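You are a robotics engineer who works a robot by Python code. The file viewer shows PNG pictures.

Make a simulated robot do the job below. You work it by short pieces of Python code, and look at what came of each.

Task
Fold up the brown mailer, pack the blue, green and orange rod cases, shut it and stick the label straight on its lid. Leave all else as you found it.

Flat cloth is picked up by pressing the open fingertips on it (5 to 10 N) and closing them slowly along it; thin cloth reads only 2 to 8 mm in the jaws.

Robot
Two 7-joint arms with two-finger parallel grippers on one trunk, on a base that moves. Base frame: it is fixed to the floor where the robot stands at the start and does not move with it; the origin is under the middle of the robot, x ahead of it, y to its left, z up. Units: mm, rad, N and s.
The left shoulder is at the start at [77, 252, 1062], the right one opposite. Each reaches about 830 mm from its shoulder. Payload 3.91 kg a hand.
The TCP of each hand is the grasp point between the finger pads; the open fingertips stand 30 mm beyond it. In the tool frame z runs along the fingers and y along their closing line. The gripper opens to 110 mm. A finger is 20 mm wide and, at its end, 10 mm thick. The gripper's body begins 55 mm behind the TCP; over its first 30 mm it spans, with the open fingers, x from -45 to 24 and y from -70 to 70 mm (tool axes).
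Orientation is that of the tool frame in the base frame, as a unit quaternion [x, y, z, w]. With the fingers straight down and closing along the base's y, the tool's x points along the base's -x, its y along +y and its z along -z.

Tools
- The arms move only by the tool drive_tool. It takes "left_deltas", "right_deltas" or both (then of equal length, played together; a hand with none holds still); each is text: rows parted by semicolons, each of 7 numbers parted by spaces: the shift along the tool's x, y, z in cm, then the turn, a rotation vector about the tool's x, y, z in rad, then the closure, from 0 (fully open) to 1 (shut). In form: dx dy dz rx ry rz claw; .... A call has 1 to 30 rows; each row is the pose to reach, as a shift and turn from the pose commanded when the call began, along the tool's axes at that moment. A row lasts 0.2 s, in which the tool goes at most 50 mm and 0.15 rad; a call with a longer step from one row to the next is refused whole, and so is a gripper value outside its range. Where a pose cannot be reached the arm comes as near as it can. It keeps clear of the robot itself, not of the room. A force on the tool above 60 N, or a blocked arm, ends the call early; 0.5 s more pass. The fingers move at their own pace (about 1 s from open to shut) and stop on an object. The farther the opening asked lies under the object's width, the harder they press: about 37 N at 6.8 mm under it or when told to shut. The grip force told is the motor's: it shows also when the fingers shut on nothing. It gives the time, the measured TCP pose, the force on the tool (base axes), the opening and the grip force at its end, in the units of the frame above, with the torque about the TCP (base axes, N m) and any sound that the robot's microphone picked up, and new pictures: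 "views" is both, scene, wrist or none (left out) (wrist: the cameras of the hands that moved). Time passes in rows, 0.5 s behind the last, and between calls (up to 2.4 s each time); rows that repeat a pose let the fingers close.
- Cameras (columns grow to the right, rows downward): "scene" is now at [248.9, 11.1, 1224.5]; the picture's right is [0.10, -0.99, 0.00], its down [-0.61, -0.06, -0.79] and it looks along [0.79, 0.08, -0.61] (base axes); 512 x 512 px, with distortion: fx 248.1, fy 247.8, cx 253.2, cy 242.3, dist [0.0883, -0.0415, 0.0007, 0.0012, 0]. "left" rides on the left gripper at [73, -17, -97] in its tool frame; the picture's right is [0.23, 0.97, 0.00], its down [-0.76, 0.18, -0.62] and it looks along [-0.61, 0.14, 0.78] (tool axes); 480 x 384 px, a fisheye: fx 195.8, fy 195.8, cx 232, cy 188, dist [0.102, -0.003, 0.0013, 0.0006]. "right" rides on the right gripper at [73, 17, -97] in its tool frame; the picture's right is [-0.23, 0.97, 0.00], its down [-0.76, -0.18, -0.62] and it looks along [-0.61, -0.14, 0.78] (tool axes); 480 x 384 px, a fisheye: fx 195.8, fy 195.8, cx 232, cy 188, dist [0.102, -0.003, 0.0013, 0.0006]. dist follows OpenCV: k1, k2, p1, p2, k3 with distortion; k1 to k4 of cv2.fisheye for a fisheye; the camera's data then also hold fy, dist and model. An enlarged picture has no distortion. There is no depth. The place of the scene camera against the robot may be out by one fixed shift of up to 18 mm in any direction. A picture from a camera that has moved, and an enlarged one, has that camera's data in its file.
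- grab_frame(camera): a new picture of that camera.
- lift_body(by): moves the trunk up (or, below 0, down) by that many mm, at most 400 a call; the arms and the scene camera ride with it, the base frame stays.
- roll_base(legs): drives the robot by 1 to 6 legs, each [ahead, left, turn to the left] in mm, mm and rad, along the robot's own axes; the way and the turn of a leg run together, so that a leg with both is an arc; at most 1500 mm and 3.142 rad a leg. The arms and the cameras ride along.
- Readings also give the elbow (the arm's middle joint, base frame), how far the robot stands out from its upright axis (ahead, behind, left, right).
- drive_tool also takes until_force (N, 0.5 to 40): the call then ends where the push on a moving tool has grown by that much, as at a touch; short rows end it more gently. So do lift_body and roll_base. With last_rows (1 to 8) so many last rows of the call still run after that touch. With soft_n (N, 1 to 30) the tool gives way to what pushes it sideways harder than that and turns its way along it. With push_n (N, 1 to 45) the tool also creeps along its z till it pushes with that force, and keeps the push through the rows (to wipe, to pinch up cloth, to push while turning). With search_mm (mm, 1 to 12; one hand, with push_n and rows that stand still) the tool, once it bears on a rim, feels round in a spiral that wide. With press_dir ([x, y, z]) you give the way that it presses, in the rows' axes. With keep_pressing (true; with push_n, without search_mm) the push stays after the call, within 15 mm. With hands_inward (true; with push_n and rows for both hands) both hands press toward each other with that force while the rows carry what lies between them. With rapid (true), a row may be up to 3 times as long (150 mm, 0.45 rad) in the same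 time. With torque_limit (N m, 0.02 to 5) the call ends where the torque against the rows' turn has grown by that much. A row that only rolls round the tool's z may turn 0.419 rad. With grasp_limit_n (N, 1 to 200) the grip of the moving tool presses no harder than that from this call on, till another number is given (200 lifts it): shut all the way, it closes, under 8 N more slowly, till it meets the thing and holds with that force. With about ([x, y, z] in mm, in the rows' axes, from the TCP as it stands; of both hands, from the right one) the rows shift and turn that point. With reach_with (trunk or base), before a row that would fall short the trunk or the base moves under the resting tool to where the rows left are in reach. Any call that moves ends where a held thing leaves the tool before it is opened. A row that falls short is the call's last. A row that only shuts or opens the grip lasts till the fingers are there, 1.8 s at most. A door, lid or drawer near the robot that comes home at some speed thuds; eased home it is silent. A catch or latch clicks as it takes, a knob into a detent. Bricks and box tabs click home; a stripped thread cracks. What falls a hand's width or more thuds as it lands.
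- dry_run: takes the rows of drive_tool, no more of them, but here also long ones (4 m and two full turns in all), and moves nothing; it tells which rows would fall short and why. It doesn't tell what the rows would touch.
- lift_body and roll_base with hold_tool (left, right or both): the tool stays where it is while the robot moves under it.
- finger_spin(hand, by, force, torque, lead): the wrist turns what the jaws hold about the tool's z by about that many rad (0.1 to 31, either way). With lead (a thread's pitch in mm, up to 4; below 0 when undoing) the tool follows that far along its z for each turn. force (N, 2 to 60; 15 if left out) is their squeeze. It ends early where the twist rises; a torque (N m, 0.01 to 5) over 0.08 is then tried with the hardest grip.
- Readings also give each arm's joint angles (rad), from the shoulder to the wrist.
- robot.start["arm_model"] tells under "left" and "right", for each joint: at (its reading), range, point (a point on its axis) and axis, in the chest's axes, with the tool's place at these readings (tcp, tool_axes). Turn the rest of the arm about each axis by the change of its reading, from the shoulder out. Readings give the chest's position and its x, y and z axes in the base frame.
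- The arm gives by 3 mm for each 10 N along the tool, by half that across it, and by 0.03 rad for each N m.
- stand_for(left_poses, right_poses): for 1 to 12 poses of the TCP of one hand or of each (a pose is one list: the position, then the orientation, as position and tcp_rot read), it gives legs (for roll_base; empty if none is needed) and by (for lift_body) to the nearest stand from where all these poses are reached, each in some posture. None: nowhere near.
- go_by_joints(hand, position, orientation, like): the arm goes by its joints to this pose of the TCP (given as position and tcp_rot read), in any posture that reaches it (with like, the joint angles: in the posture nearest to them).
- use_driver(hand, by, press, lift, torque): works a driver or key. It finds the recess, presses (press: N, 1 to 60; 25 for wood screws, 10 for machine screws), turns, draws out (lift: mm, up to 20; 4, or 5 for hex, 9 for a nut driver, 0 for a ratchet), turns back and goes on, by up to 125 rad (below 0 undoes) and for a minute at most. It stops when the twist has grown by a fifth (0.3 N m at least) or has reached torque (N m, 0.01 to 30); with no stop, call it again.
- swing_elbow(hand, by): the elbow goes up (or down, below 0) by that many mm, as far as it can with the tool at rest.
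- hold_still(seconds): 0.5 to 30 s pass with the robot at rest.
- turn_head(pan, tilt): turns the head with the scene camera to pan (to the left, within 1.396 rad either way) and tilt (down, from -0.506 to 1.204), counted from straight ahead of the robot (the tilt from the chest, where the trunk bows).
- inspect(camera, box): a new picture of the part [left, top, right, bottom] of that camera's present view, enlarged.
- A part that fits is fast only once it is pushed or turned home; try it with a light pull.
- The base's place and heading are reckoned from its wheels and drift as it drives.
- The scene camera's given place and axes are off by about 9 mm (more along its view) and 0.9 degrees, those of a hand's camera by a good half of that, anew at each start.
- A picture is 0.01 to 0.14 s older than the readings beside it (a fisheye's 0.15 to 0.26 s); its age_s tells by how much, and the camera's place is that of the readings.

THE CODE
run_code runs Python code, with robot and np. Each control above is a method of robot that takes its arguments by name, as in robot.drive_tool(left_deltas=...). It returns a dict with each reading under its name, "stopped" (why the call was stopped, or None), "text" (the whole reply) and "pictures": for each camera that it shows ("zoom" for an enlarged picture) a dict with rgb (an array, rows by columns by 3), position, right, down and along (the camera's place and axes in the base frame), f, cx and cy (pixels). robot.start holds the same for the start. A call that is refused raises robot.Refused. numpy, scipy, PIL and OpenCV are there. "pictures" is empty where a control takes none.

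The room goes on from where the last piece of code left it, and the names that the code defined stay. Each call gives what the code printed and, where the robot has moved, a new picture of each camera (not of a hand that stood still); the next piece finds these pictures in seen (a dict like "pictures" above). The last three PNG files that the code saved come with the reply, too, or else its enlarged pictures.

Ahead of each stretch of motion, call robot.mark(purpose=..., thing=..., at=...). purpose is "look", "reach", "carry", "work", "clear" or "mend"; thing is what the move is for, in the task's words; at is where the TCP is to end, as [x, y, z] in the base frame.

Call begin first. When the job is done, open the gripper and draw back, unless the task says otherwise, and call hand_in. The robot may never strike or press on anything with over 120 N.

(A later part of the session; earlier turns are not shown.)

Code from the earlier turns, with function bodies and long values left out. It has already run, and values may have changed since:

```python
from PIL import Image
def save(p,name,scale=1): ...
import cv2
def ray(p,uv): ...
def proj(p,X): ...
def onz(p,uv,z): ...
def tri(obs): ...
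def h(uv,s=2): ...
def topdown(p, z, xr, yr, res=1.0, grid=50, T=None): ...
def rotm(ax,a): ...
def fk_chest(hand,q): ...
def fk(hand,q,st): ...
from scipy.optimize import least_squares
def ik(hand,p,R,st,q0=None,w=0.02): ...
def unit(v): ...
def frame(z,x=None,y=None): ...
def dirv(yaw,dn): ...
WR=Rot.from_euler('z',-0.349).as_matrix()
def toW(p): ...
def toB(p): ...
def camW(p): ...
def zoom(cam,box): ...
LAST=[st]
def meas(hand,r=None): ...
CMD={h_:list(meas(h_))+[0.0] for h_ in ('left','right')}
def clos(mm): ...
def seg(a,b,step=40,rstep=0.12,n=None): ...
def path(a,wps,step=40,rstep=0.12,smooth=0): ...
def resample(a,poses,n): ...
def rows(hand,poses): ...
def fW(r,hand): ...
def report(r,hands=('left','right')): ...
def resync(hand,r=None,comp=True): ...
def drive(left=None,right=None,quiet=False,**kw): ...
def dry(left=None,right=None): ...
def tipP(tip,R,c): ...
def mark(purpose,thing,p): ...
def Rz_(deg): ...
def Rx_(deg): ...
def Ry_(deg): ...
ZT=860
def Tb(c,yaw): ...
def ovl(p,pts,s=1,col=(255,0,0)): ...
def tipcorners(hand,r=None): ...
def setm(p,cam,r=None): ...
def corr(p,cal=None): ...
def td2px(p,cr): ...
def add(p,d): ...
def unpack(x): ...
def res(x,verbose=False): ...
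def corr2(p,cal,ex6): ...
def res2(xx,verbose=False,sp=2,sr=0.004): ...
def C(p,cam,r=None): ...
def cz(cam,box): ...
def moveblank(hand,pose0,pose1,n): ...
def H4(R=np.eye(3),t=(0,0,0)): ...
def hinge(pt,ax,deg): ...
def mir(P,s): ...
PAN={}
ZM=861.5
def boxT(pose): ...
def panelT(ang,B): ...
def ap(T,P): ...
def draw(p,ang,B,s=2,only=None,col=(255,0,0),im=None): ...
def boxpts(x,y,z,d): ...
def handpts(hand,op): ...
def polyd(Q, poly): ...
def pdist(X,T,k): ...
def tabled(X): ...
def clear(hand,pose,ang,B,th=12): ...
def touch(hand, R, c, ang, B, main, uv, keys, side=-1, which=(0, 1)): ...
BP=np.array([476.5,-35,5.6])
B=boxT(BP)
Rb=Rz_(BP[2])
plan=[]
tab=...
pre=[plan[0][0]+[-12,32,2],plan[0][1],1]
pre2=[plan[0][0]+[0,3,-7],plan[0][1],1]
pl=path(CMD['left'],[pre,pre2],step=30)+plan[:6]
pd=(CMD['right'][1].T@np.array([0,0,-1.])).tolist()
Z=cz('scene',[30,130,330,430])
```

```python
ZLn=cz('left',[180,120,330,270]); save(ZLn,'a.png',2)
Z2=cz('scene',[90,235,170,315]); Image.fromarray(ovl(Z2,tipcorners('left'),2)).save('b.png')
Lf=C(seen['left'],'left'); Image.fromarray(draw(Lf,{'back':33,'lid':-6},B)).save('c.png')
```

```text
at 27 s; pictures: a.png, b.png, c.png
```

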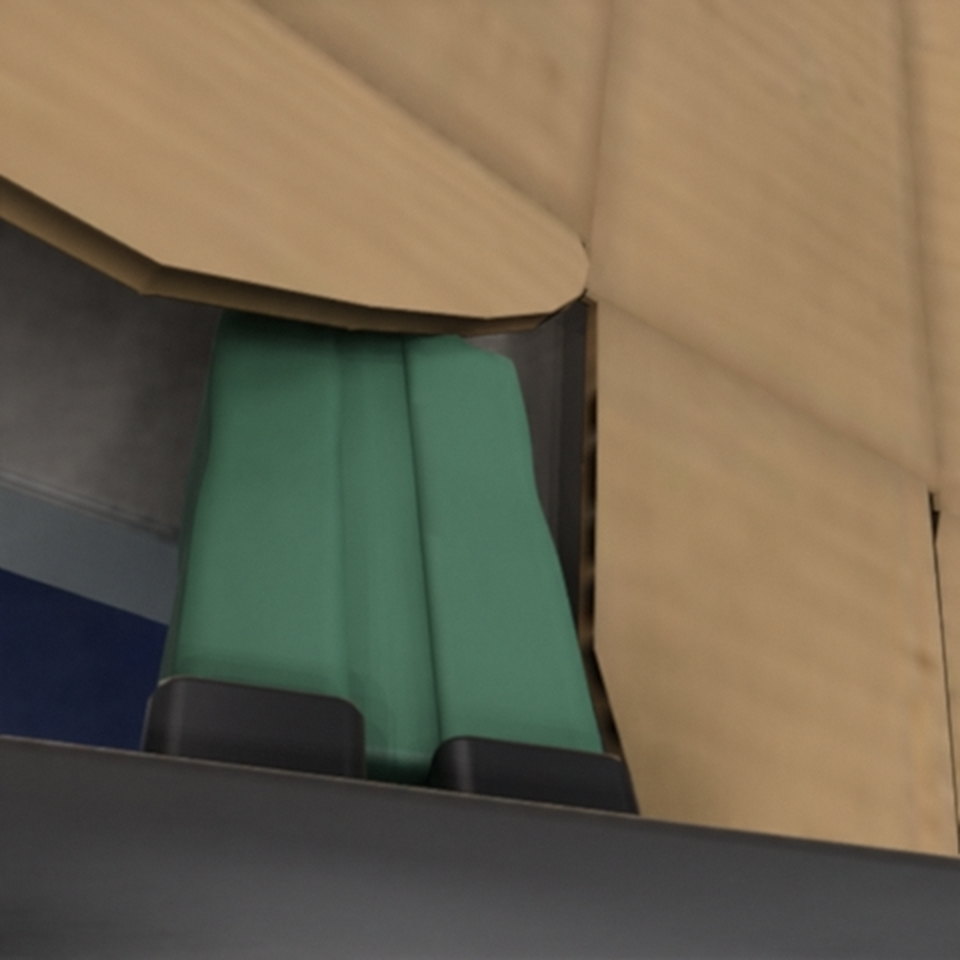

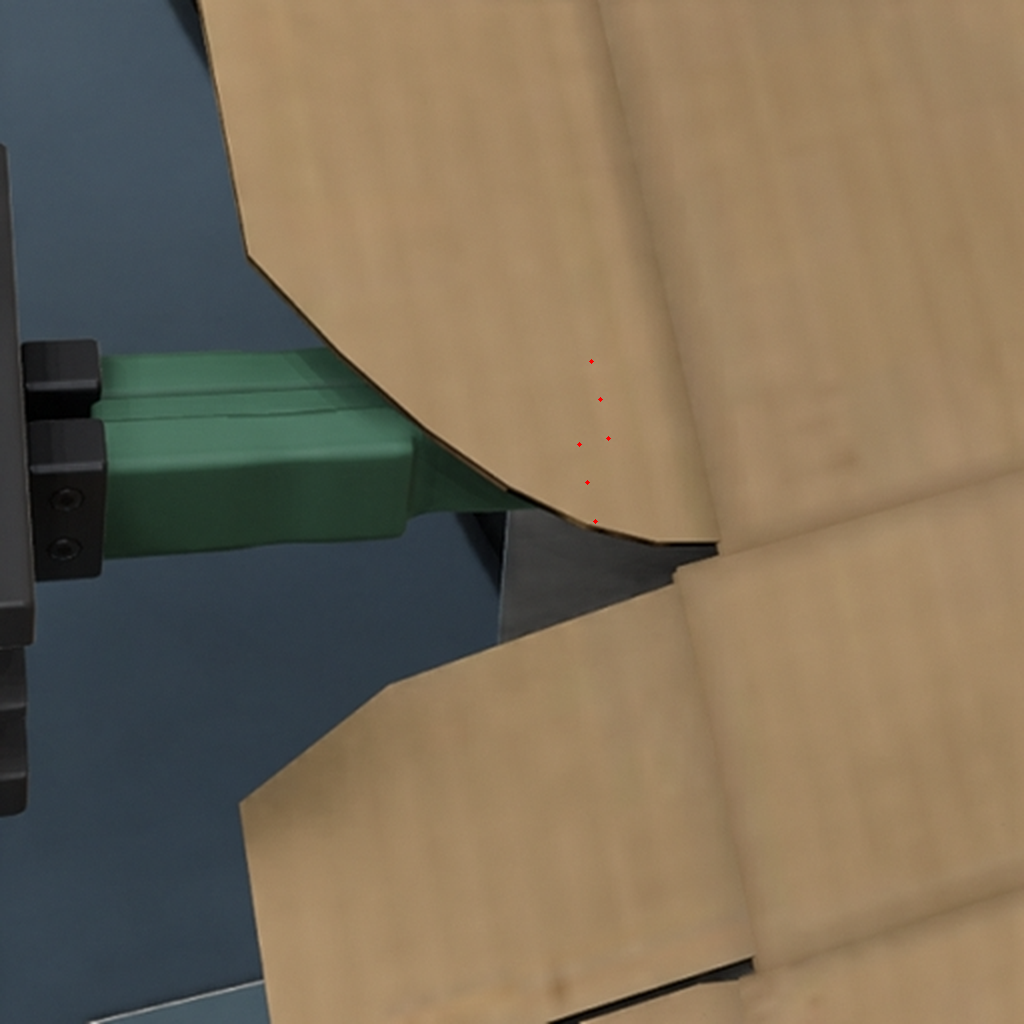

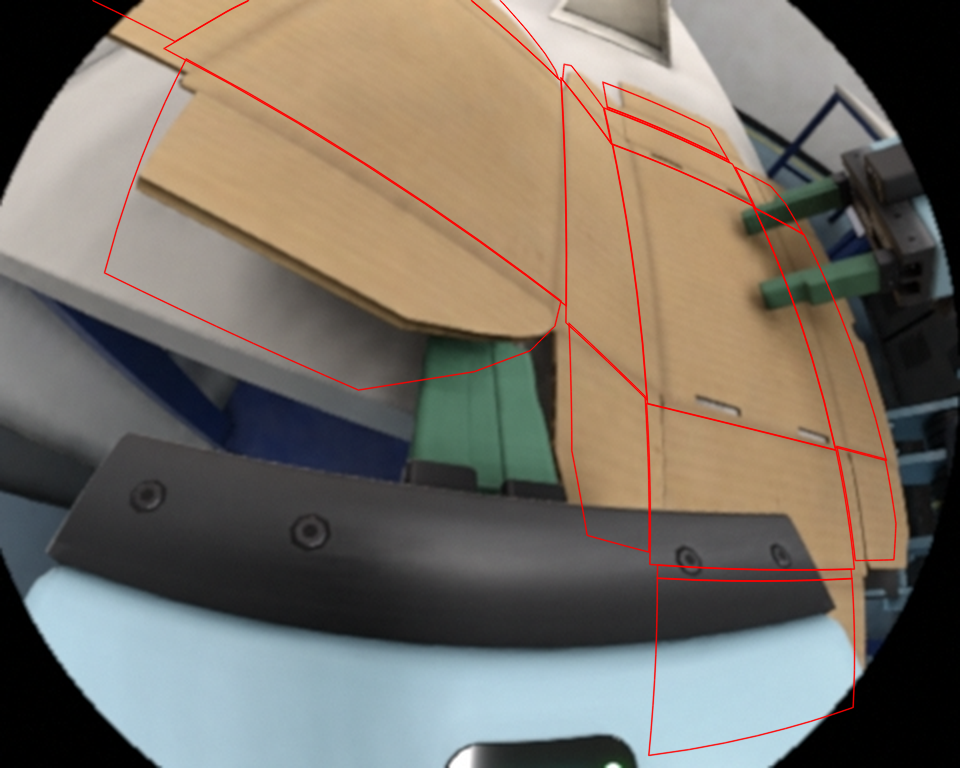

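```python
ZLn=cz('left',[290,40,440,240]); im=ovl(ZLn,tipcorners('right'),2); Image.fromarray(draw(ZLn,{'back':33,'lid':-6},B,im=im)).save('a.png')
def fitang(obs,ang,free,BP,freeB=False):
    # obs: (pic,panel,(u,v),pixel)
    def f(x):
        a=dict(ang); a.update(zip(free,x[:len(free)])); bp_=x[len(free):] if freeB else BP
        T=panelT(a,boxT(bp_)); return np.concatenate([proj(p,ap(T[k],[u,v,0]))[0]-px for p,k,(u,v),px in obs])
    s=least_squares(f,np.r_[[ang.get(k,0) for k in free],BP if freeB else []])
    a=dict(ang); a.update(zip(free,s.x[:len(free)])); print({k:round(float(v),1) for k,v in a.items()},s.x[len(free):],'res',s.fun)
    return a,(s.x[len(free):] if freeB else BP)
a,_=fitang([(Z,'back',(151,119),h((372,516))),(Z,'back',(151,-119),h((724,413))),(Z,'lid',(302,111),h((343,311))),(Z,'lid',(302,-111),h((648,241))),(Z,'dustL',(272,175),h((246,356))),(Z,'dustR',(272,-175),h((739,256))),(Z,'tuck',(369,90),h((360,223)))],{'back':33},['back','lid','dustL','dustR','tuck'],BP)
r=robot.hold_still(seconds=0.5); LAST[0]=r; report(r)
```

```text
{'back': 24.7, 'lid': -0.1, 'dustL': 26.7, 'dustR': 0.3, 'tuck': 2.4} [] res [ 0.3  0.5 -2.2 -0.2 -1.9  1.8 -2.6  0.6 -2.1 -0.6 -2.7 -0.6 -4.9  2.4]
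t 27.2 stopped: None
  left tcp [632.2 134.6 910.4] tip [636.8 107.4 898.5] err [-0.   6.1  0. ] rerr 0.008 F [ 4.3  6.3 -1. ] open 0.1 grip 28.7 q [1.38, 0.55, -1.1, 1.01, 2.25, -1.01, 1.68] elb [ 311.1  393.4 1034.2]
  right tcp [440.8 -51.7 892.7] tip [457.7 -52.  867.9] err [-2.7 -0.3  4.6] rerr 0.005 F [-1.  -7.3 21.2] open 69.3 grip 0.0 q [1.57, 0.4, -1.64, 2.08, -2.57, 1.64, -1.46] elb [ 346.9 -359.7 1067.4]
at 27 s; pictures: scene, a.png
```

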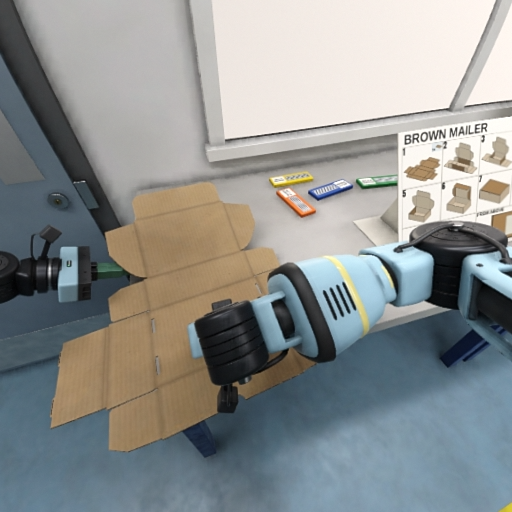

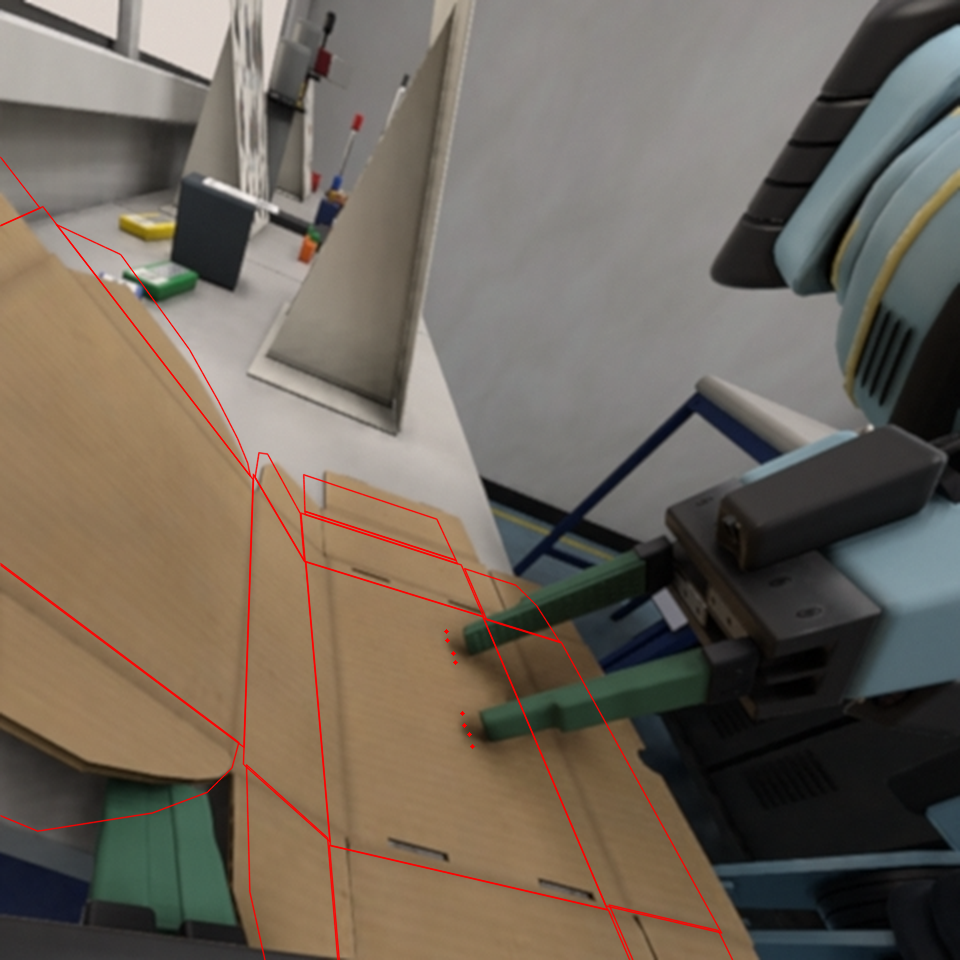

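```python
resync('left',comp=False); pm=list(CMD['left']); CMD['left']=[plan[5][0].copy(),plan[5][1].copy(),1]
plan2=[]
tab=[(30,100,127,-86,22,24),(38,96,124,-88,20,22),(48,86,116,-91,18,18),(58,74,110,-95,16,14),(69,64,106,-98,15,12),(81,59,104,-98,15,12),(93,58,104,-98,15,12),(105,58,104,-98,15,12),(117,58,104,-98,15,12)]
for i,(th,r_,v_,yaw,pit,du) in enumerate(tab):
    ang={'back':th,'dustL':du}; rl=min(th,[12,28,44,999][min(i,3)])
    R=Rb@frame(dirv(yaw,pit),x=(-np.sin(np.radians(rl)),0,np.cos(np.radians(rl))))
    ps=touch('left',R,1,ang,B,'back',(77.5+r_,v_),['back','lid','dustL','ebL'])
    plan2.append(ps); print(th,ps[0]+30*R[:,2],clear('left',ps,ang,B))
pl=path(CMD['left'],plan2,step=20,rstep=0.14); print(len(pl))
d=dry(left=pl)
```

```text
30 [630.9 107.7 905.5] {'f+:lid': 11, 'f+:dustL': -1, 'f-:lid': 11, 'f-:dustL': 2}
38 [621.2 103.8 914.9] {'f+:lid': 9, 'f+:dustL': 0, 'f-:lid': 7, 'f-:dustL': 1}
48 [606.7  94.3 919. ] {'f+:back': 2, 'f+:lid': 2, 'f+:ebL': 4, 'f+:dustL': 0, 'f-:back': 11, 'f-:lid': 0, 'f-:dustL': 0, 'B:dustL': 6}
58 [593.6  87.  916.9] {'f+:back': 2, 'f+:lid': 3, 'f+:ebL': 0, 'f+:dustL': 3, 'f-:back': 3, 'f-:lid': 2, 'f-:ebL': 5, 'f-:dustL': 2, 'B:ebL': 11, 'B:dustL': 0}
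69 [576.6  81.3 917.2] {'f+:back': 0, 'f+:lid': 7, 'f+:ebL': 0, 'f+:dustL': 9, 'f-:back': 0, 'f-:lid': 0, 'f-:ebL': 1, 'f-:dustL': 0, 'B:ebL': 6, 'B:dustL': 1}
81 [563.7  78.1 918. ] {'f+:back': 0, 'f+:lid': 11, 'f+:ebL': 1, 'f-:back': 0, 'f-:lid': 2, 'f-:ebL': 1, 'f-:dustL': 4, 'B:ebL': 3, 'B:dustL': 7}
93 [551.6  76.9 920. ] {'f+:back': 0, 'f+:ebL': 2, 'f-:back': 0, 'f-:lid': 3, 'f-:ebL': 2, 'f-:dustL': 6, 'B:ebL': 3, 'B:dustL': 12}
105 [539.2  75.6 920.4] {'f+:back': 0, 'f+:ebL': 2, 'f-:back': 0, 'f-:lid': 3, 'f-:ebL': 3, 'f-:dustL': 6, 'B:ebL': 5}
117 [527.   74.5 918.2] {'f+:back': 0, 'f+:ebL': 2, 'f-:back': 0, 'f-:lid': 4, 'f-:ebL': 3, 'f-:dustL': 7, 'B:ebL': 7}
20
DRY: every row is in reach
at 27 s; pictures: scene
```

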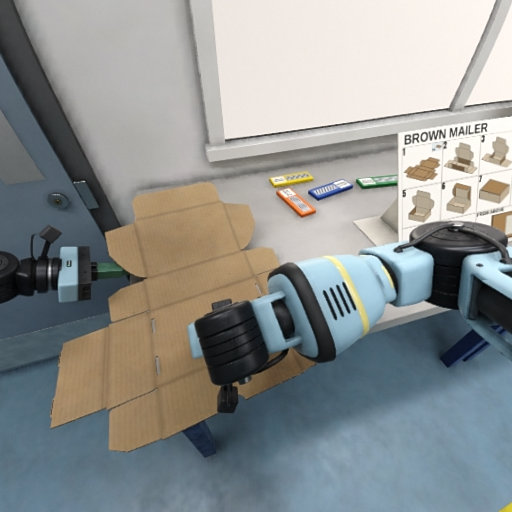

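```python
plan2=[]
tab=[(30,100,127,-86,21,24),(38,97,122,-89,17,20),(48,93,111,-93,11,16),(60,88,103,-98,6,12),(72,74,103,-99,8,12),(84,62,103,-98,12,12),(95,59,103,-98,14,12),(106,58,103,-98,15,12),(117,58,103,-98,15,12)]
for i,(th,r_,v_,yaw,pit,du) in enumerate(tab):
    ang={'back':th,'dustL':du}; rl=min(th,[12,28,44,999][min(i,3)])
    R=Rb@frame(dirv(yaw,pit),x=(-np.sin(np.radians(rl)),0,np.cos(np.radians(rl))))
    ps=touch('left',R,1,ang,B,'back',(77.5+r_,v_),['back','lid','dustL','ebL'])
    plan2.append(ps); print(th,ps[0]+30*R[:,2],clear('left',ps,ang,B))
pl=path(CMD['left'],plan2,step=22,rstep=0.148); print(len(pl))
d=dry(left=pl)
if 'short' not in d['text']:
    r=drive(left=pl+[pl[-1]]*2)
    Z=cz('scene',[30,130,330,430]); Image.fromarray(draw(Z,{'back':117,'dustL':12},B)).save('a.png')
```

```text
30 [630.9 107.7 905.5] {'f+:lid': 11, 'f+:dustL': -1, 'f-:lid': 11, 'f-:dustL': 2}
38 [623.  101.9 914.6] {'f+:lid': 7, 'f+:dustL': 0, 'f-:lid': 6, 'f-:dustL': 1}
48 [613.4  90.  922.7] {'f+:back': 9, 'f+:lid': 0, 'f+:ebL': 11, 'f+:dustL': 0, 'f-:lid': 1, 'f-:dustL': 1, 'B:ebL': 11, 'B:dustL': 8}
60 [597.1  80.3 932.1] {'f+:back': 4, 'f+:lid': 0, 'f+:ebL': 6, 'f+:dustL': 0, 'f-:lid': 0, 'f-:dustL': 1, 'B:ebL': 4, 'B:dustL': 7}
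72 [577.   78.3 928.4] {'f+:back': 0, 'f+:lid': 0, 'f+:ebL': 1, 'f+:dustL': 1, 'f-:back': 0, 'f-:lid': 0, 'f-:ebL': 5, 'f-:dustL': 1, 'B:ebL': 3, 'B:dustL': 9}
84 [561.1  76.8 922. ] {'f+:back': 0, 'f+:lid': 9, 'f+:ebL': 1, 'f+:dustL': 12, 'f-:back': 0, 'f-:lid': 1, 'f-:ebL': 2, 'f-:dustL': 2, 'B:ebL': 3, 'B:dustL': 9}
95 [549.5  75.7 921.2] {'f+:back': 0, 'f+:lid': 11, 'f+:ebL': 2, 'f-:back': 0, 'f-:lid': 2, 'f-:ebL': 2, 'f-:dustL': 5, 'B:ebL': 2}
106 [538.3  74.6 920.3] {'f+:back': 0, 'f+:ebL': 2, 'f-:back': 0, 'f-:lid': 3, 'f-:ebL': 3, 'f-:dustL': 6, 'B:ebL': 4}
117 [527.1  73.5 918.2] {'f+:back': 0, 'f+:ebL': 3, 'f-:back': 0, 'f-:lid': 4, 'f-:ebL': 3, 'f-:dustL': 6, 'B:ebL': 7}
21
DRY: every row is in reach
t 31.9 stopped: None
  left tcp [528.7 103.4 926.7] tip [527.3  74.5 919. ] err [0.4 1.  0.8] rerr 0.011 F [ 3.2 -0.5  0.7] open 0.1 grip 28.7 q [1.08, 0.58, -0.76, 1.4, 2.1, -1.16, -0.25] elb [255.7 413.  974.9]
  right tcp [440.9 -52.  892.5] tip [457.6 -52.  867.6] err [-2.7 -0.6  4.4] rerr 0.006 F [-0.  -4.3 21. ] open 69.8 grip 0.2 q [1.57, 0.4, -1.64, 2.08, -2.57, 1.63, -1.46] elb [ 345.2 -362.7 1066.1]
  > left joints allow a turn about the tool's z of: [2.793, -3.665]
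at 32 s; pictures: scene, left, a.png
```

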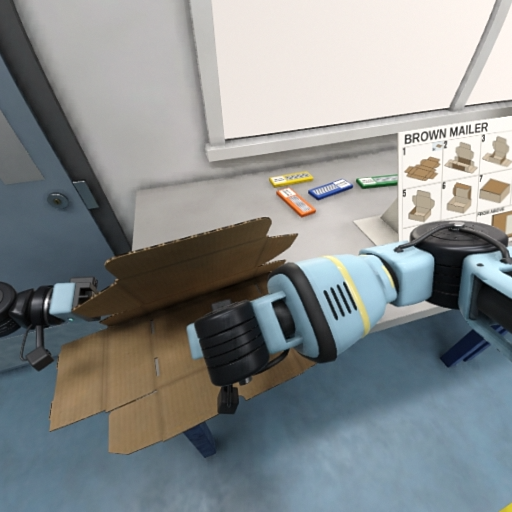

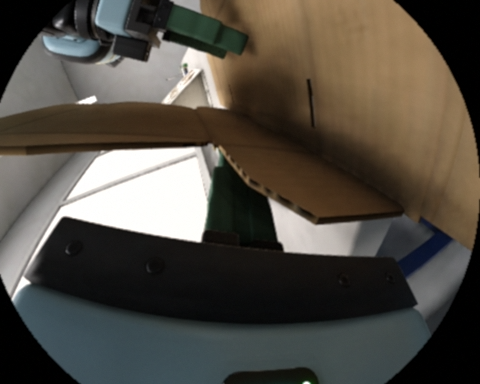

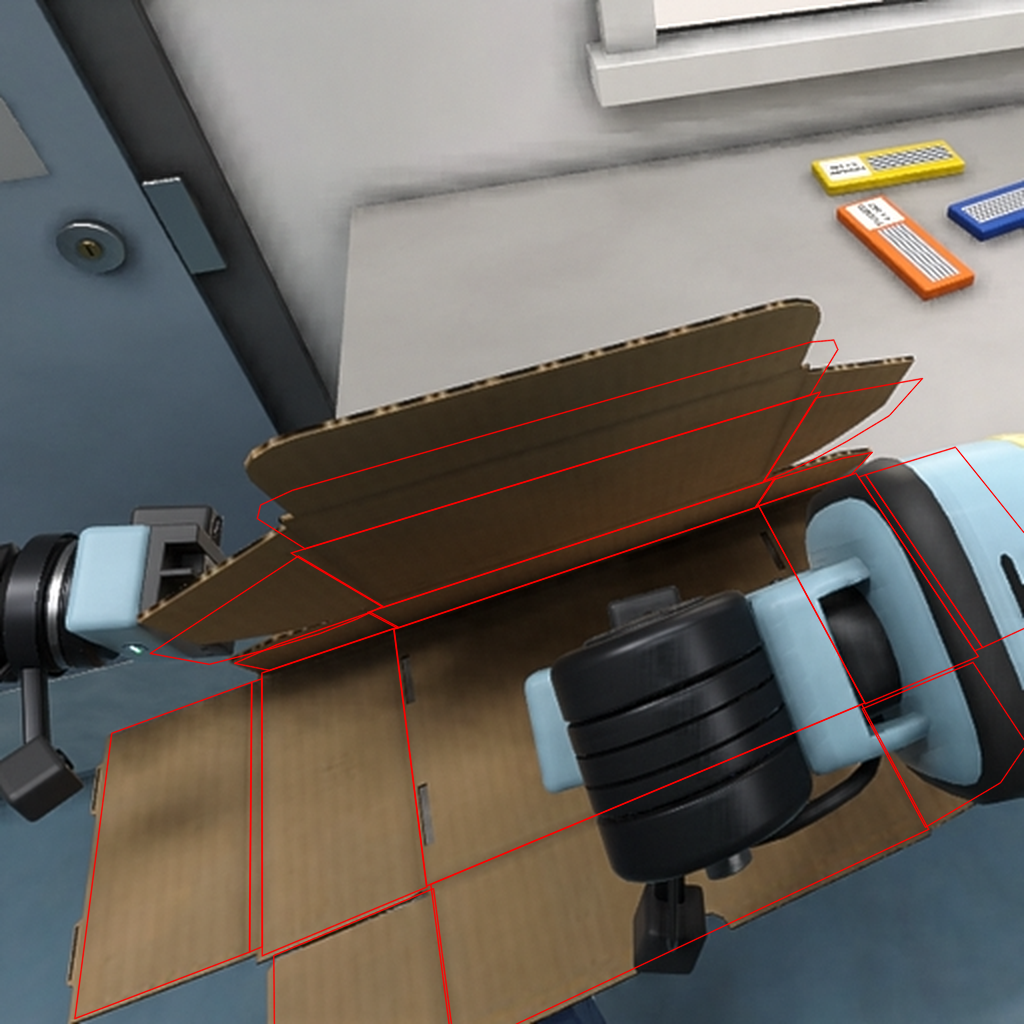

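```python
a,BP1=fitang([(Z,'inL',(-71.5,274),h((72,1022))),(Z,'inL',(71.5,274),h((108,738))),(Z,'floor',(-41,115),h((424,815))),(Z,'floor',(41,115),h((408,679))),(Z,'floor',(41,-115),h((771,549))),(Z,'front',(-150.5,-15),h((730,928))),(Z,'dustL',(272,175),h((140,622))),(Z,'dustR',(272,-175),h((914,358))),(Z,'lid',(302,-111),h((812,366))),(Z,'ebR',(133,-191),h((872,451)))],{'back':114},['back','lid','dustL'],BP,True)
q=plan2[-1]
ps=[[q[0]+Rb@np.array(d),q[1],1] for d in ((12,0,2),(24,0,3),(38,0,3))]
mark('clear','brown mailer (back wall)',ps[-1][0])
r=drive(left=ps+[ps[-1]]*2)
Z=cz('scene',[30,130,330,430]); Image.fromarray(draw(Z,{'back':90,'dustL':8},boxT(BP1))).save('a.png')
```

```text
{'back': 113.0, 'lid': 0.0, 'dustL': 11.4} [473.8 -33.9   5.2] res [-1.2  0.1  0.7 -1.6  1.1 -0.3  0.5  0.2  0.5  2.   3.  -0.8 -0.3  0.1 -0.8  1.1 -2.4  0.5 -0.6 -0. ]
t 33.7 stopped: None
  left tcp [566.6 107.4 926.3] tip [565.2  78.5 918.4] err [ 0.4  1.3 -2.6] rerr 0.009 F [ 0.7 -0.1 -1. ] open 0.1 grip 29.0 q [1.17, 0.5, -0.76, 1.18, 2.1, -1.25, -0.31] elb [284.3 386.6 987.8]
  right tcp [440.9 -52.  892.5] tip [457.6 -52.  867.6] err [-2.7 -0.6  4.4] rerr 0.006 F [-0.6 -4.9 20.4] open 69.8 grip 0.0 q [1.57, 0.4, -1.64, 2.08, -2.57, 1.63, -1.46] elb [ 345.2 -362.7 1066.1]
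  > left joints allow a turn about the tool's z of: [2.793, -3.665]
at 34 s; pictures: scene, left, a.png
```

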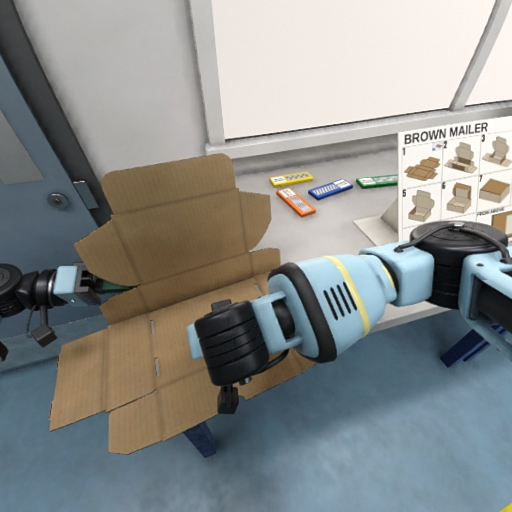

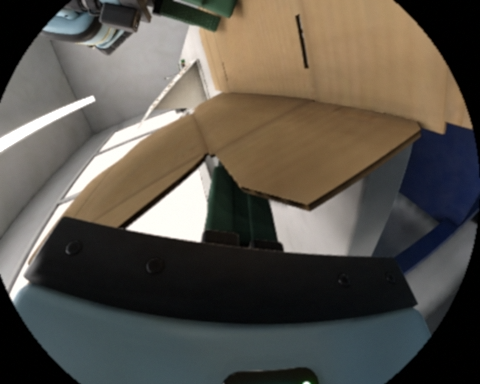

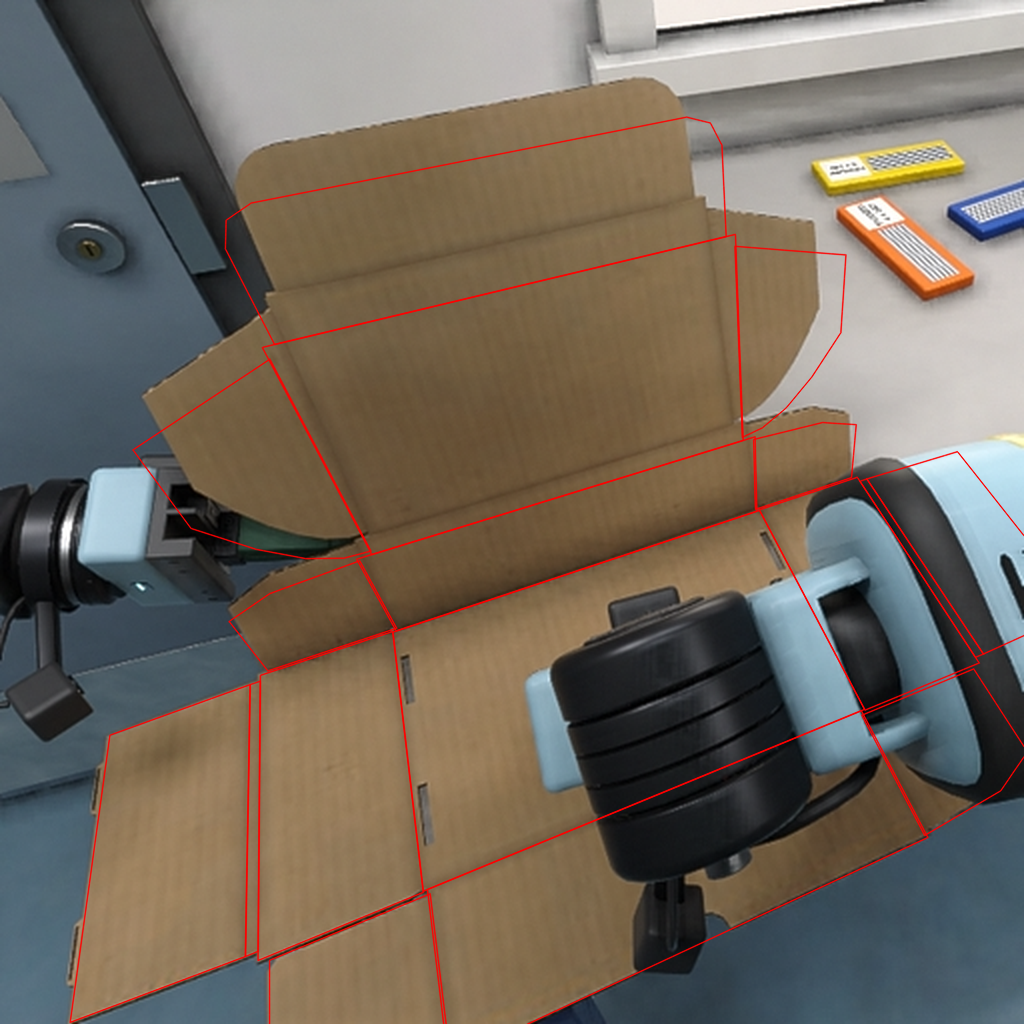

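```python
BP=BP1; B=boxT(BP); Rb=Rz_(BP[2])
a,_=fitang([(Z,'dustL',(272,175),h((143,396))),(Z,'dustR',(272,-175),h((812,222))),(Z,'lid',(302,-111),h((705,197))),(Z,'lid',(302,111),h((267,293))),(Z,'ebR',(133,-191),h((849,413))),(Z,'ebL',(133,191),h((230,607))),(Z,'back',(151,119),h((358,540)))],{'back':75},['back','lid','dustL','ebL'],BP)
print(clear('left',list(meas('left'))+[1],a,B))
ZLn=cz('left',[170,100,300,230]); save(ZLn,'a.png',2)
r=robot.hold_still(seconds=1.0); LAST[0]=r; report(r); print(r['left_ft_torque'])
```

```text
{'back': 78.0, 'lid': -1.0, 'dustL': 12.0, 'ebL': 1.1} [] res [ 1.  -0.1  0.3  0.6 -1.1 -0.1 -0.   0.8 -0.6  0.6 -0.  -0.  -1.4 -0. ]
{'f+:back': 2, 'f+:ebL': 3, 'f-:back': -1, 'f-:lid': 4, 'f-:ebL': -1, 'f-:dustL': 3, 'B:ebL': 9, 'B:dustL': -1}
t 34.7 stopped: None
  left tcp [566.7 107.5 926.2] tip [565.3  78.6 918.3] err [ 0.5  1.4 -2.7] rerr 0.009 F [ 1.  -0.4  0.1] open 0.1 grip 28.6 q [1.17, 0.5, -0.76, 1.18, 2.1, -1.25, -0.31] elb [284.3 386.6 987.8]
  right tcp [440.9 -52.  892.5] tip [457.6 -52.  867.6] err [-2.7 -0.6  4.4] rerr 0.006 F [-0.8 -5.  20.8] open 69.8 grip 0.1 q [1.57, 0.4, -1.64, 2.08, -2.57, 1.63, -1.46] elb [ 345.2 -362.7 1066.1]
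[0.01, 0.01, 0.0]
at 35 s; pictures: scene, a.png
```

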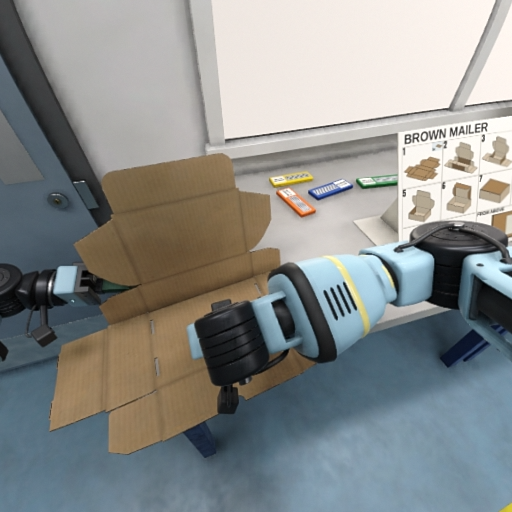

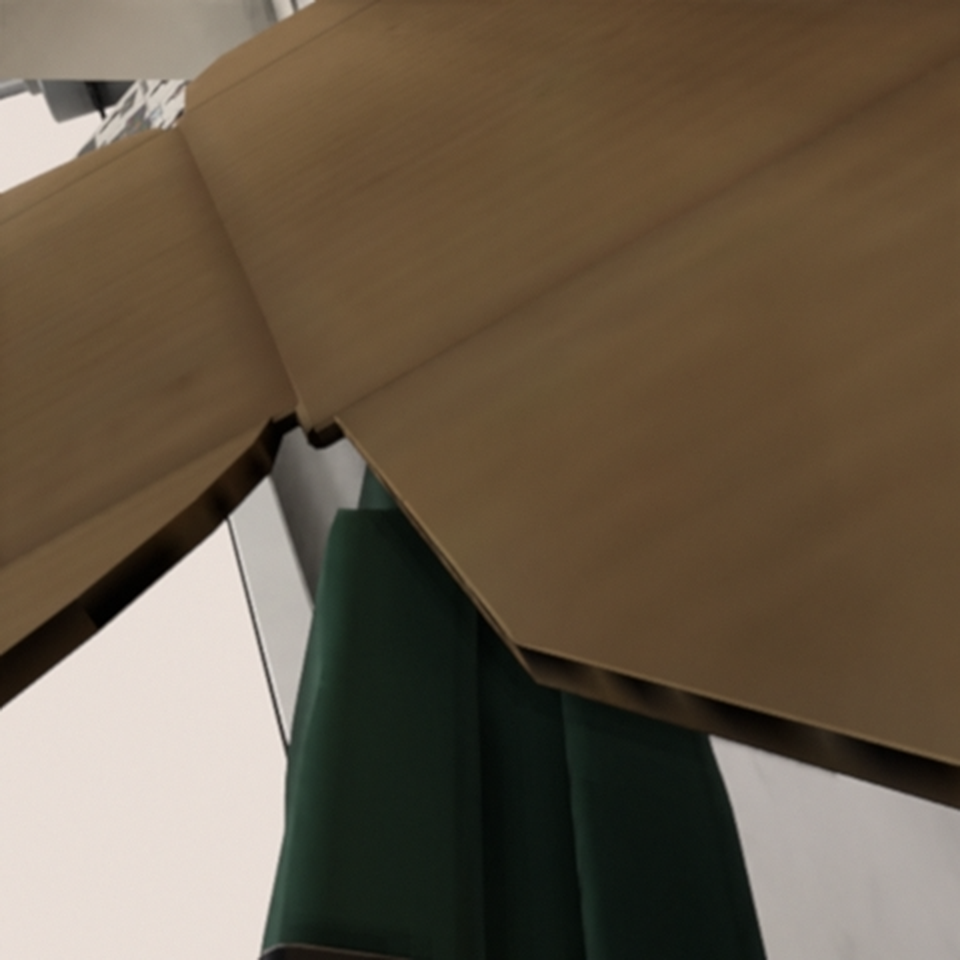

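```python
plan3=[]
tab=[(95,59,103,-98,15,112),(108,59,101,-98,19,108),(120,60,98,-98,24,104),(131,61,95,-99,29,100),(141,62,93,-100,34,97),(150,63,92,-100,38,95)]
for th,r_,v_,yaw,pit,rl in tab:
    ang={'back':th,'dustL':12,'lid':min(0,124-th)}
    R=Rb@frame(dirv(yaw,pit),x=(-np.sin(np.radians(rl)),0,np.cos(np.radians(rl))))
    ps=touch('left',R,1,ang,B,'back',(77.5+r_,v_),['back','ebL'])
    plan3.append(ps); print(th,ps[0]+30*R[:,2],clear('left',ps,ang,B),clear('right',list(meas('right'))+[clos(70)],ang,B,20))
pl=path(CMD['left'],plan3,step=22,rstep=0.148); print(len(pl))
d=dry(left=pl)
```

```text
95 [550.   76.5 921.5] {'f+:back': 3, 'f+:ebL': 5, 'f-:back': 0, 'f-:lid': 5, 'f-:ebL': 2, 'f-:dustL': 5, 'B:ebL': 9, 'B:dustL': 6} {'f+:floor': -1, 'f+:table': 2, 'f-:floor': -1, 'f-:table': 2}
108 [534.1  73.  921. ] {'f+:back': 0, 'f+:lid': 11, 'f+:ebL': 3, 'f-:back': 0, 'f-:lid': 3, 'f-:ebL': 4, 'f-:dustL': 5, 'B:ebL': 6} {'f+:floor': -1, 'f+:table': 2, 'f-:floor': -1, 'f-:table': 2}
120 [523.4  69.  920. ] {'f+:back': 0, 'f+:lid': 9, 'f+:ebL': 5, 'f+:dustL': 11, 'f-:back': 3, 'f-:lid': 5, 'f-:ebL': 8, 'f-:dustL': 9, 'B:ebL': 7} {'f+:floor': -1, 'f+:table': 2, 'f-:floor': -1, 'f-:table': 2}
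131 [512.8  65.  916.5] {'f+:back': 0, 'f+:lid': 8, 'f+:ebL': 7, 'f+:dustL': 11, 'f-:back': 5, 'f-:lid': 7, 'f-:dustL': 11, 'B:ebL': 8} {'f+:floor': -1, 'f+:table': 2, 'f-:floor': -1, 'f-:table': 2, 'B:lid': 19, 'B:tuck': 19}
141 [502.9  62.1 910.9] {'f+:back': 0, 'f+:lid': 7, 'f+:ebL': 9, 'f+:dustL': 11, 'f-:back': 6, 'f-:lid': 7} {'f+:floor': -1, 'f+:table': 2, 'f-:floor': -1, 'f-:table': 2, 'B:lid': 6, 'B:tuck': 7}
150 [494.5  60.4 903.8] {'f+:back': 0, 'f+:lid': 5, 'f+:ebL': 10, 'f+:dustL': 9, 'f-:back': 7, 'f-:lid': 7} {'f+:floor': -1, 'f+:table': 2, 'f-:floor': -1, 'f-:table': 2, 'B:lid': -1, 'B:tuck': -1}
6
DRY: every row is in reach
at 35 s; pictures: scene
```

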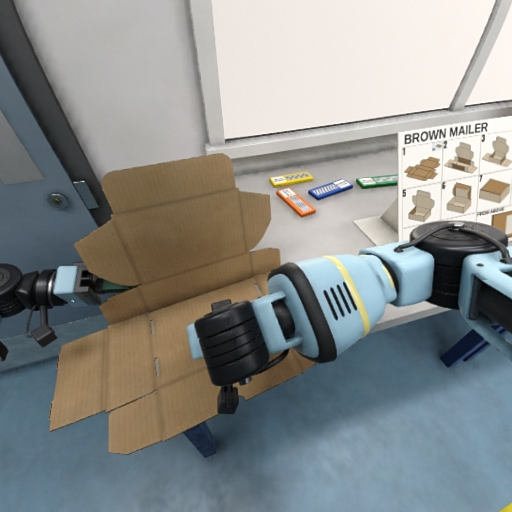

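```python
pl=path(CMD['left'],plan3,step=12,rstep=0.148)
mark('work','brown mailer (crease the back wall)',pl[-1][0])
r=drive(left=pl+[pl[-1]]*2)
Z=cz('scene',[30,130,330,430]); Image.fromarray(draw(Z,{'back':150,'lid':-26,'dustL':12},B)).save('a.png')
```

```text
t 36.8 stopped: None
  left tcp [502.5  88.6 922.8] tip [501.   65.  904.3] err [6.1 4.7 0.5] rerr 0.017 F [12.3  4.5  8.1] open 0.1 grip 28.9 q [1.27, 0.68, -1.03, 1.63, 1.8, -1.09, 0.59] elb [ 278.2  437.2 1026.1]
  right tcp [438.5 -50.3 893.5] tip [455.1 -50.2 868.5] err [-5.   1.1  5.4] rerr 0.017 F [-5.4 -4.2 23.2] open 70.2 grip 0.3 q [1.57, 0.4, -1.64, 2.09, -2.56, 1.63, -1.47] elb [ 345.8 -359.3 1066.7]
  > left joints allow a turn about the tool's z of: [3.491, -2.443]
at 37 s; pictures: scene, left, a.png
```

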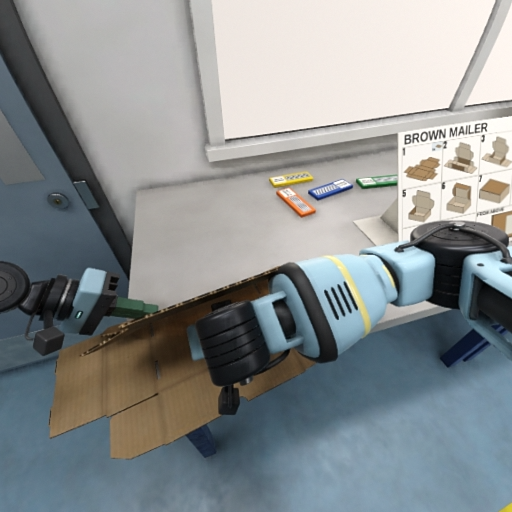

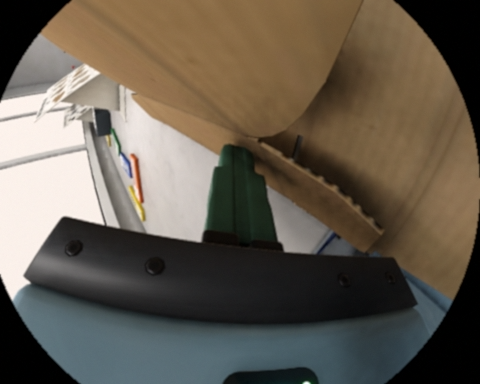

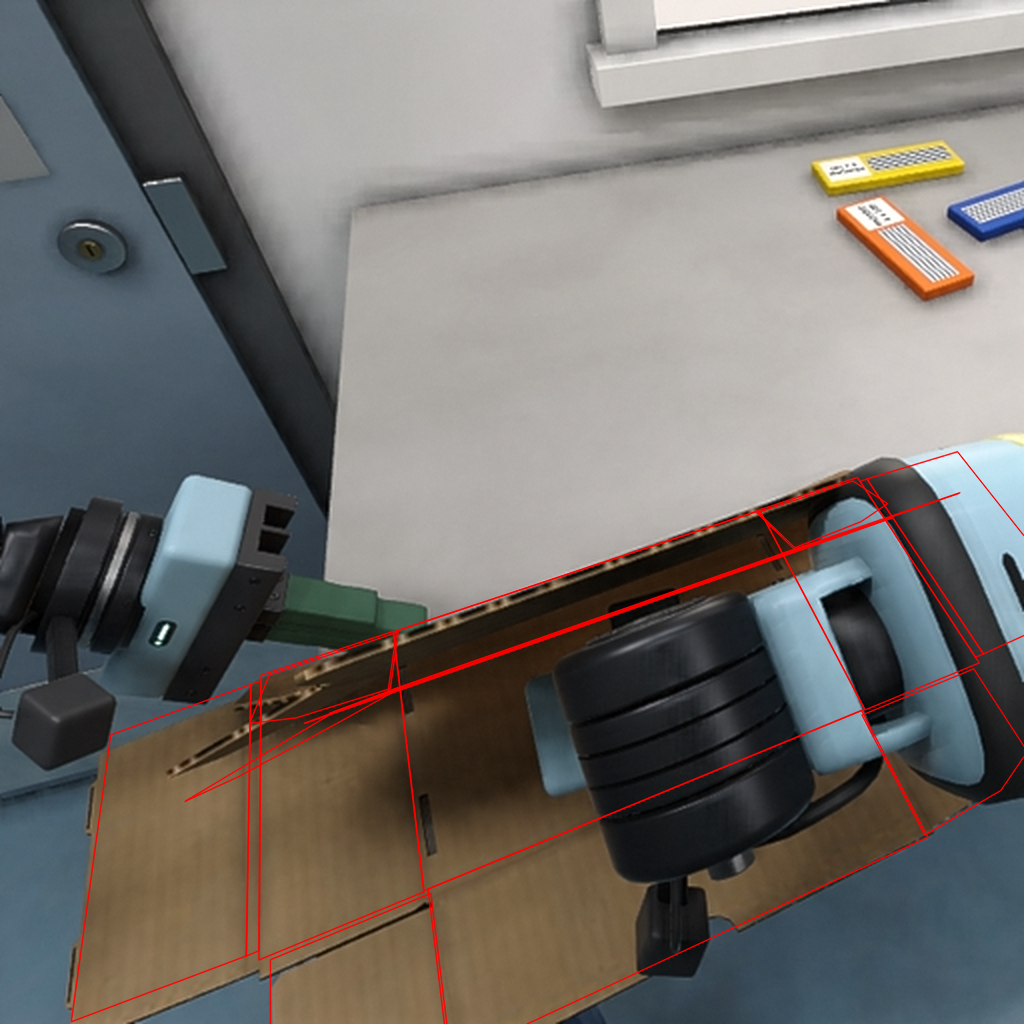

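```python
ZLn=cz('left',[90,0,420,290]); Image.fromarray(draw(ZLn,{'back':138,'lid':-18,'dustL':12},B)).save('a.png')
ZRn=cz('right',[0,0,480,384]); save(robot.grab_frame(camera='right')['pictures']['right'],'b.png',2)
```

```text
at 37 s; pictures: a.png, b.png
```

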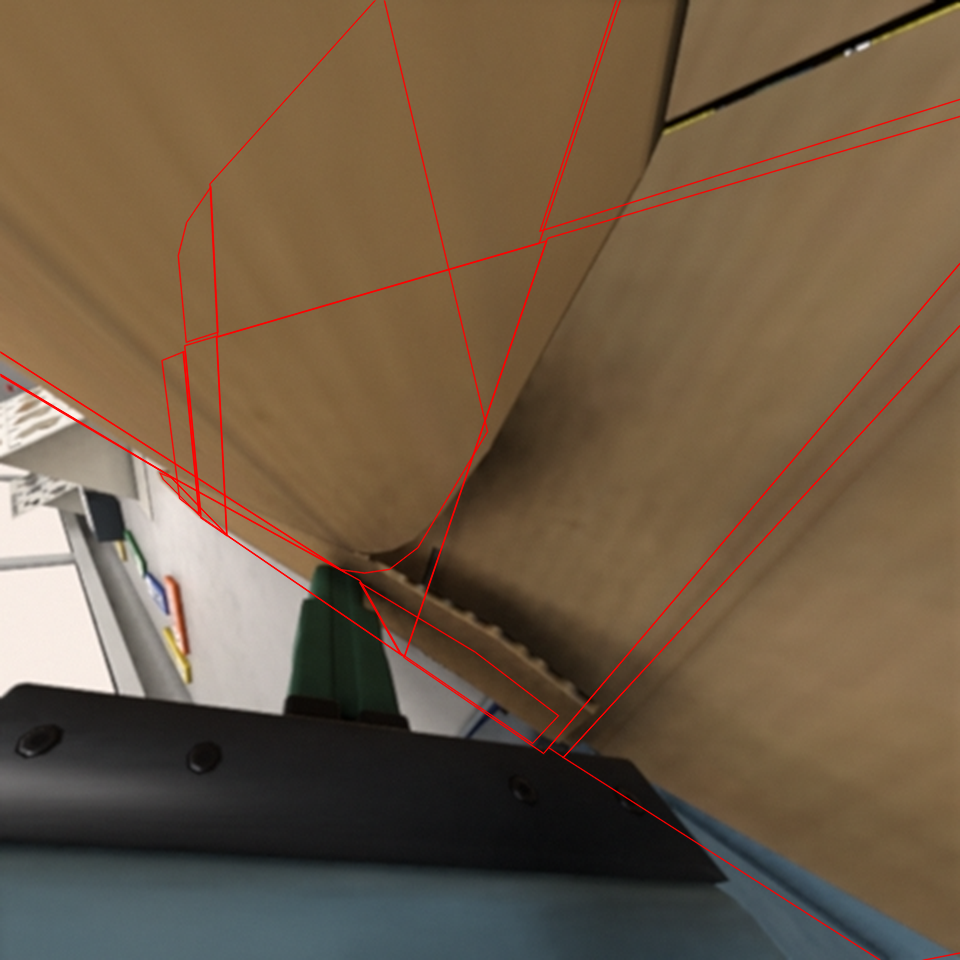

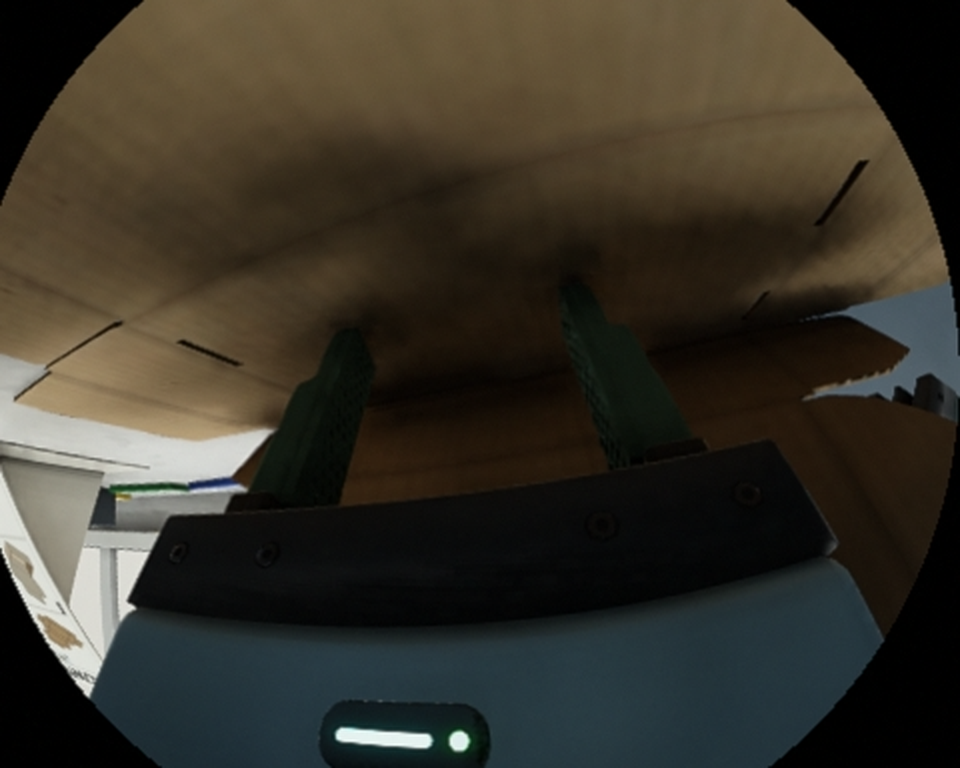

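```python
q=plan3[2]
R=Rb@frame(dirv(-92,30),x=(-1,0,0))
ps=path(CMD['left'],[q,tipP((560,82,928),R,1),tipP((585,105,935),R,1)],step=22)
mark('clear','brown mailer (back wall)',ps[-1][0])
r=drive(left=ps)
Z=cz('scene',[30,130,330,430]); Image.fromarray(draw(Z,{'back':85,'lid':-8,'dustL':12},B)).save('a.png')
```

```text
t 38.9 stopped: None
  left tcp [583.  131.1 948.3] tip [584.2 105.2 933.1] err [-0.5  0.1 -1.7] rerr 0.012 F [ 0.1 -0.2  0.4] open 0.1 grip 28.7 q [1.31, 0.61, -0.9, 1.3, 1.95, -1.17, 0.4] elb [ 295.5  417.2 1029.1]
  right tcp [438.5 -50.2 893.5] tip [455.2 -50.1 868.6] err [-5.1  1.2  5.4] rerr 0.016 F [-4.4 -4.2 22.4] open 70.2 grip 0.6 q [1.57, 0.4, -1.64, 2.08, -2.56, 1.63, -1.47] elb [ 346.9 -359.6 1068.6]
  > left joints allow a turn about the tool's z of: [3.316, -2.967]
at 39 s; pictures: scene, left, a.png
```

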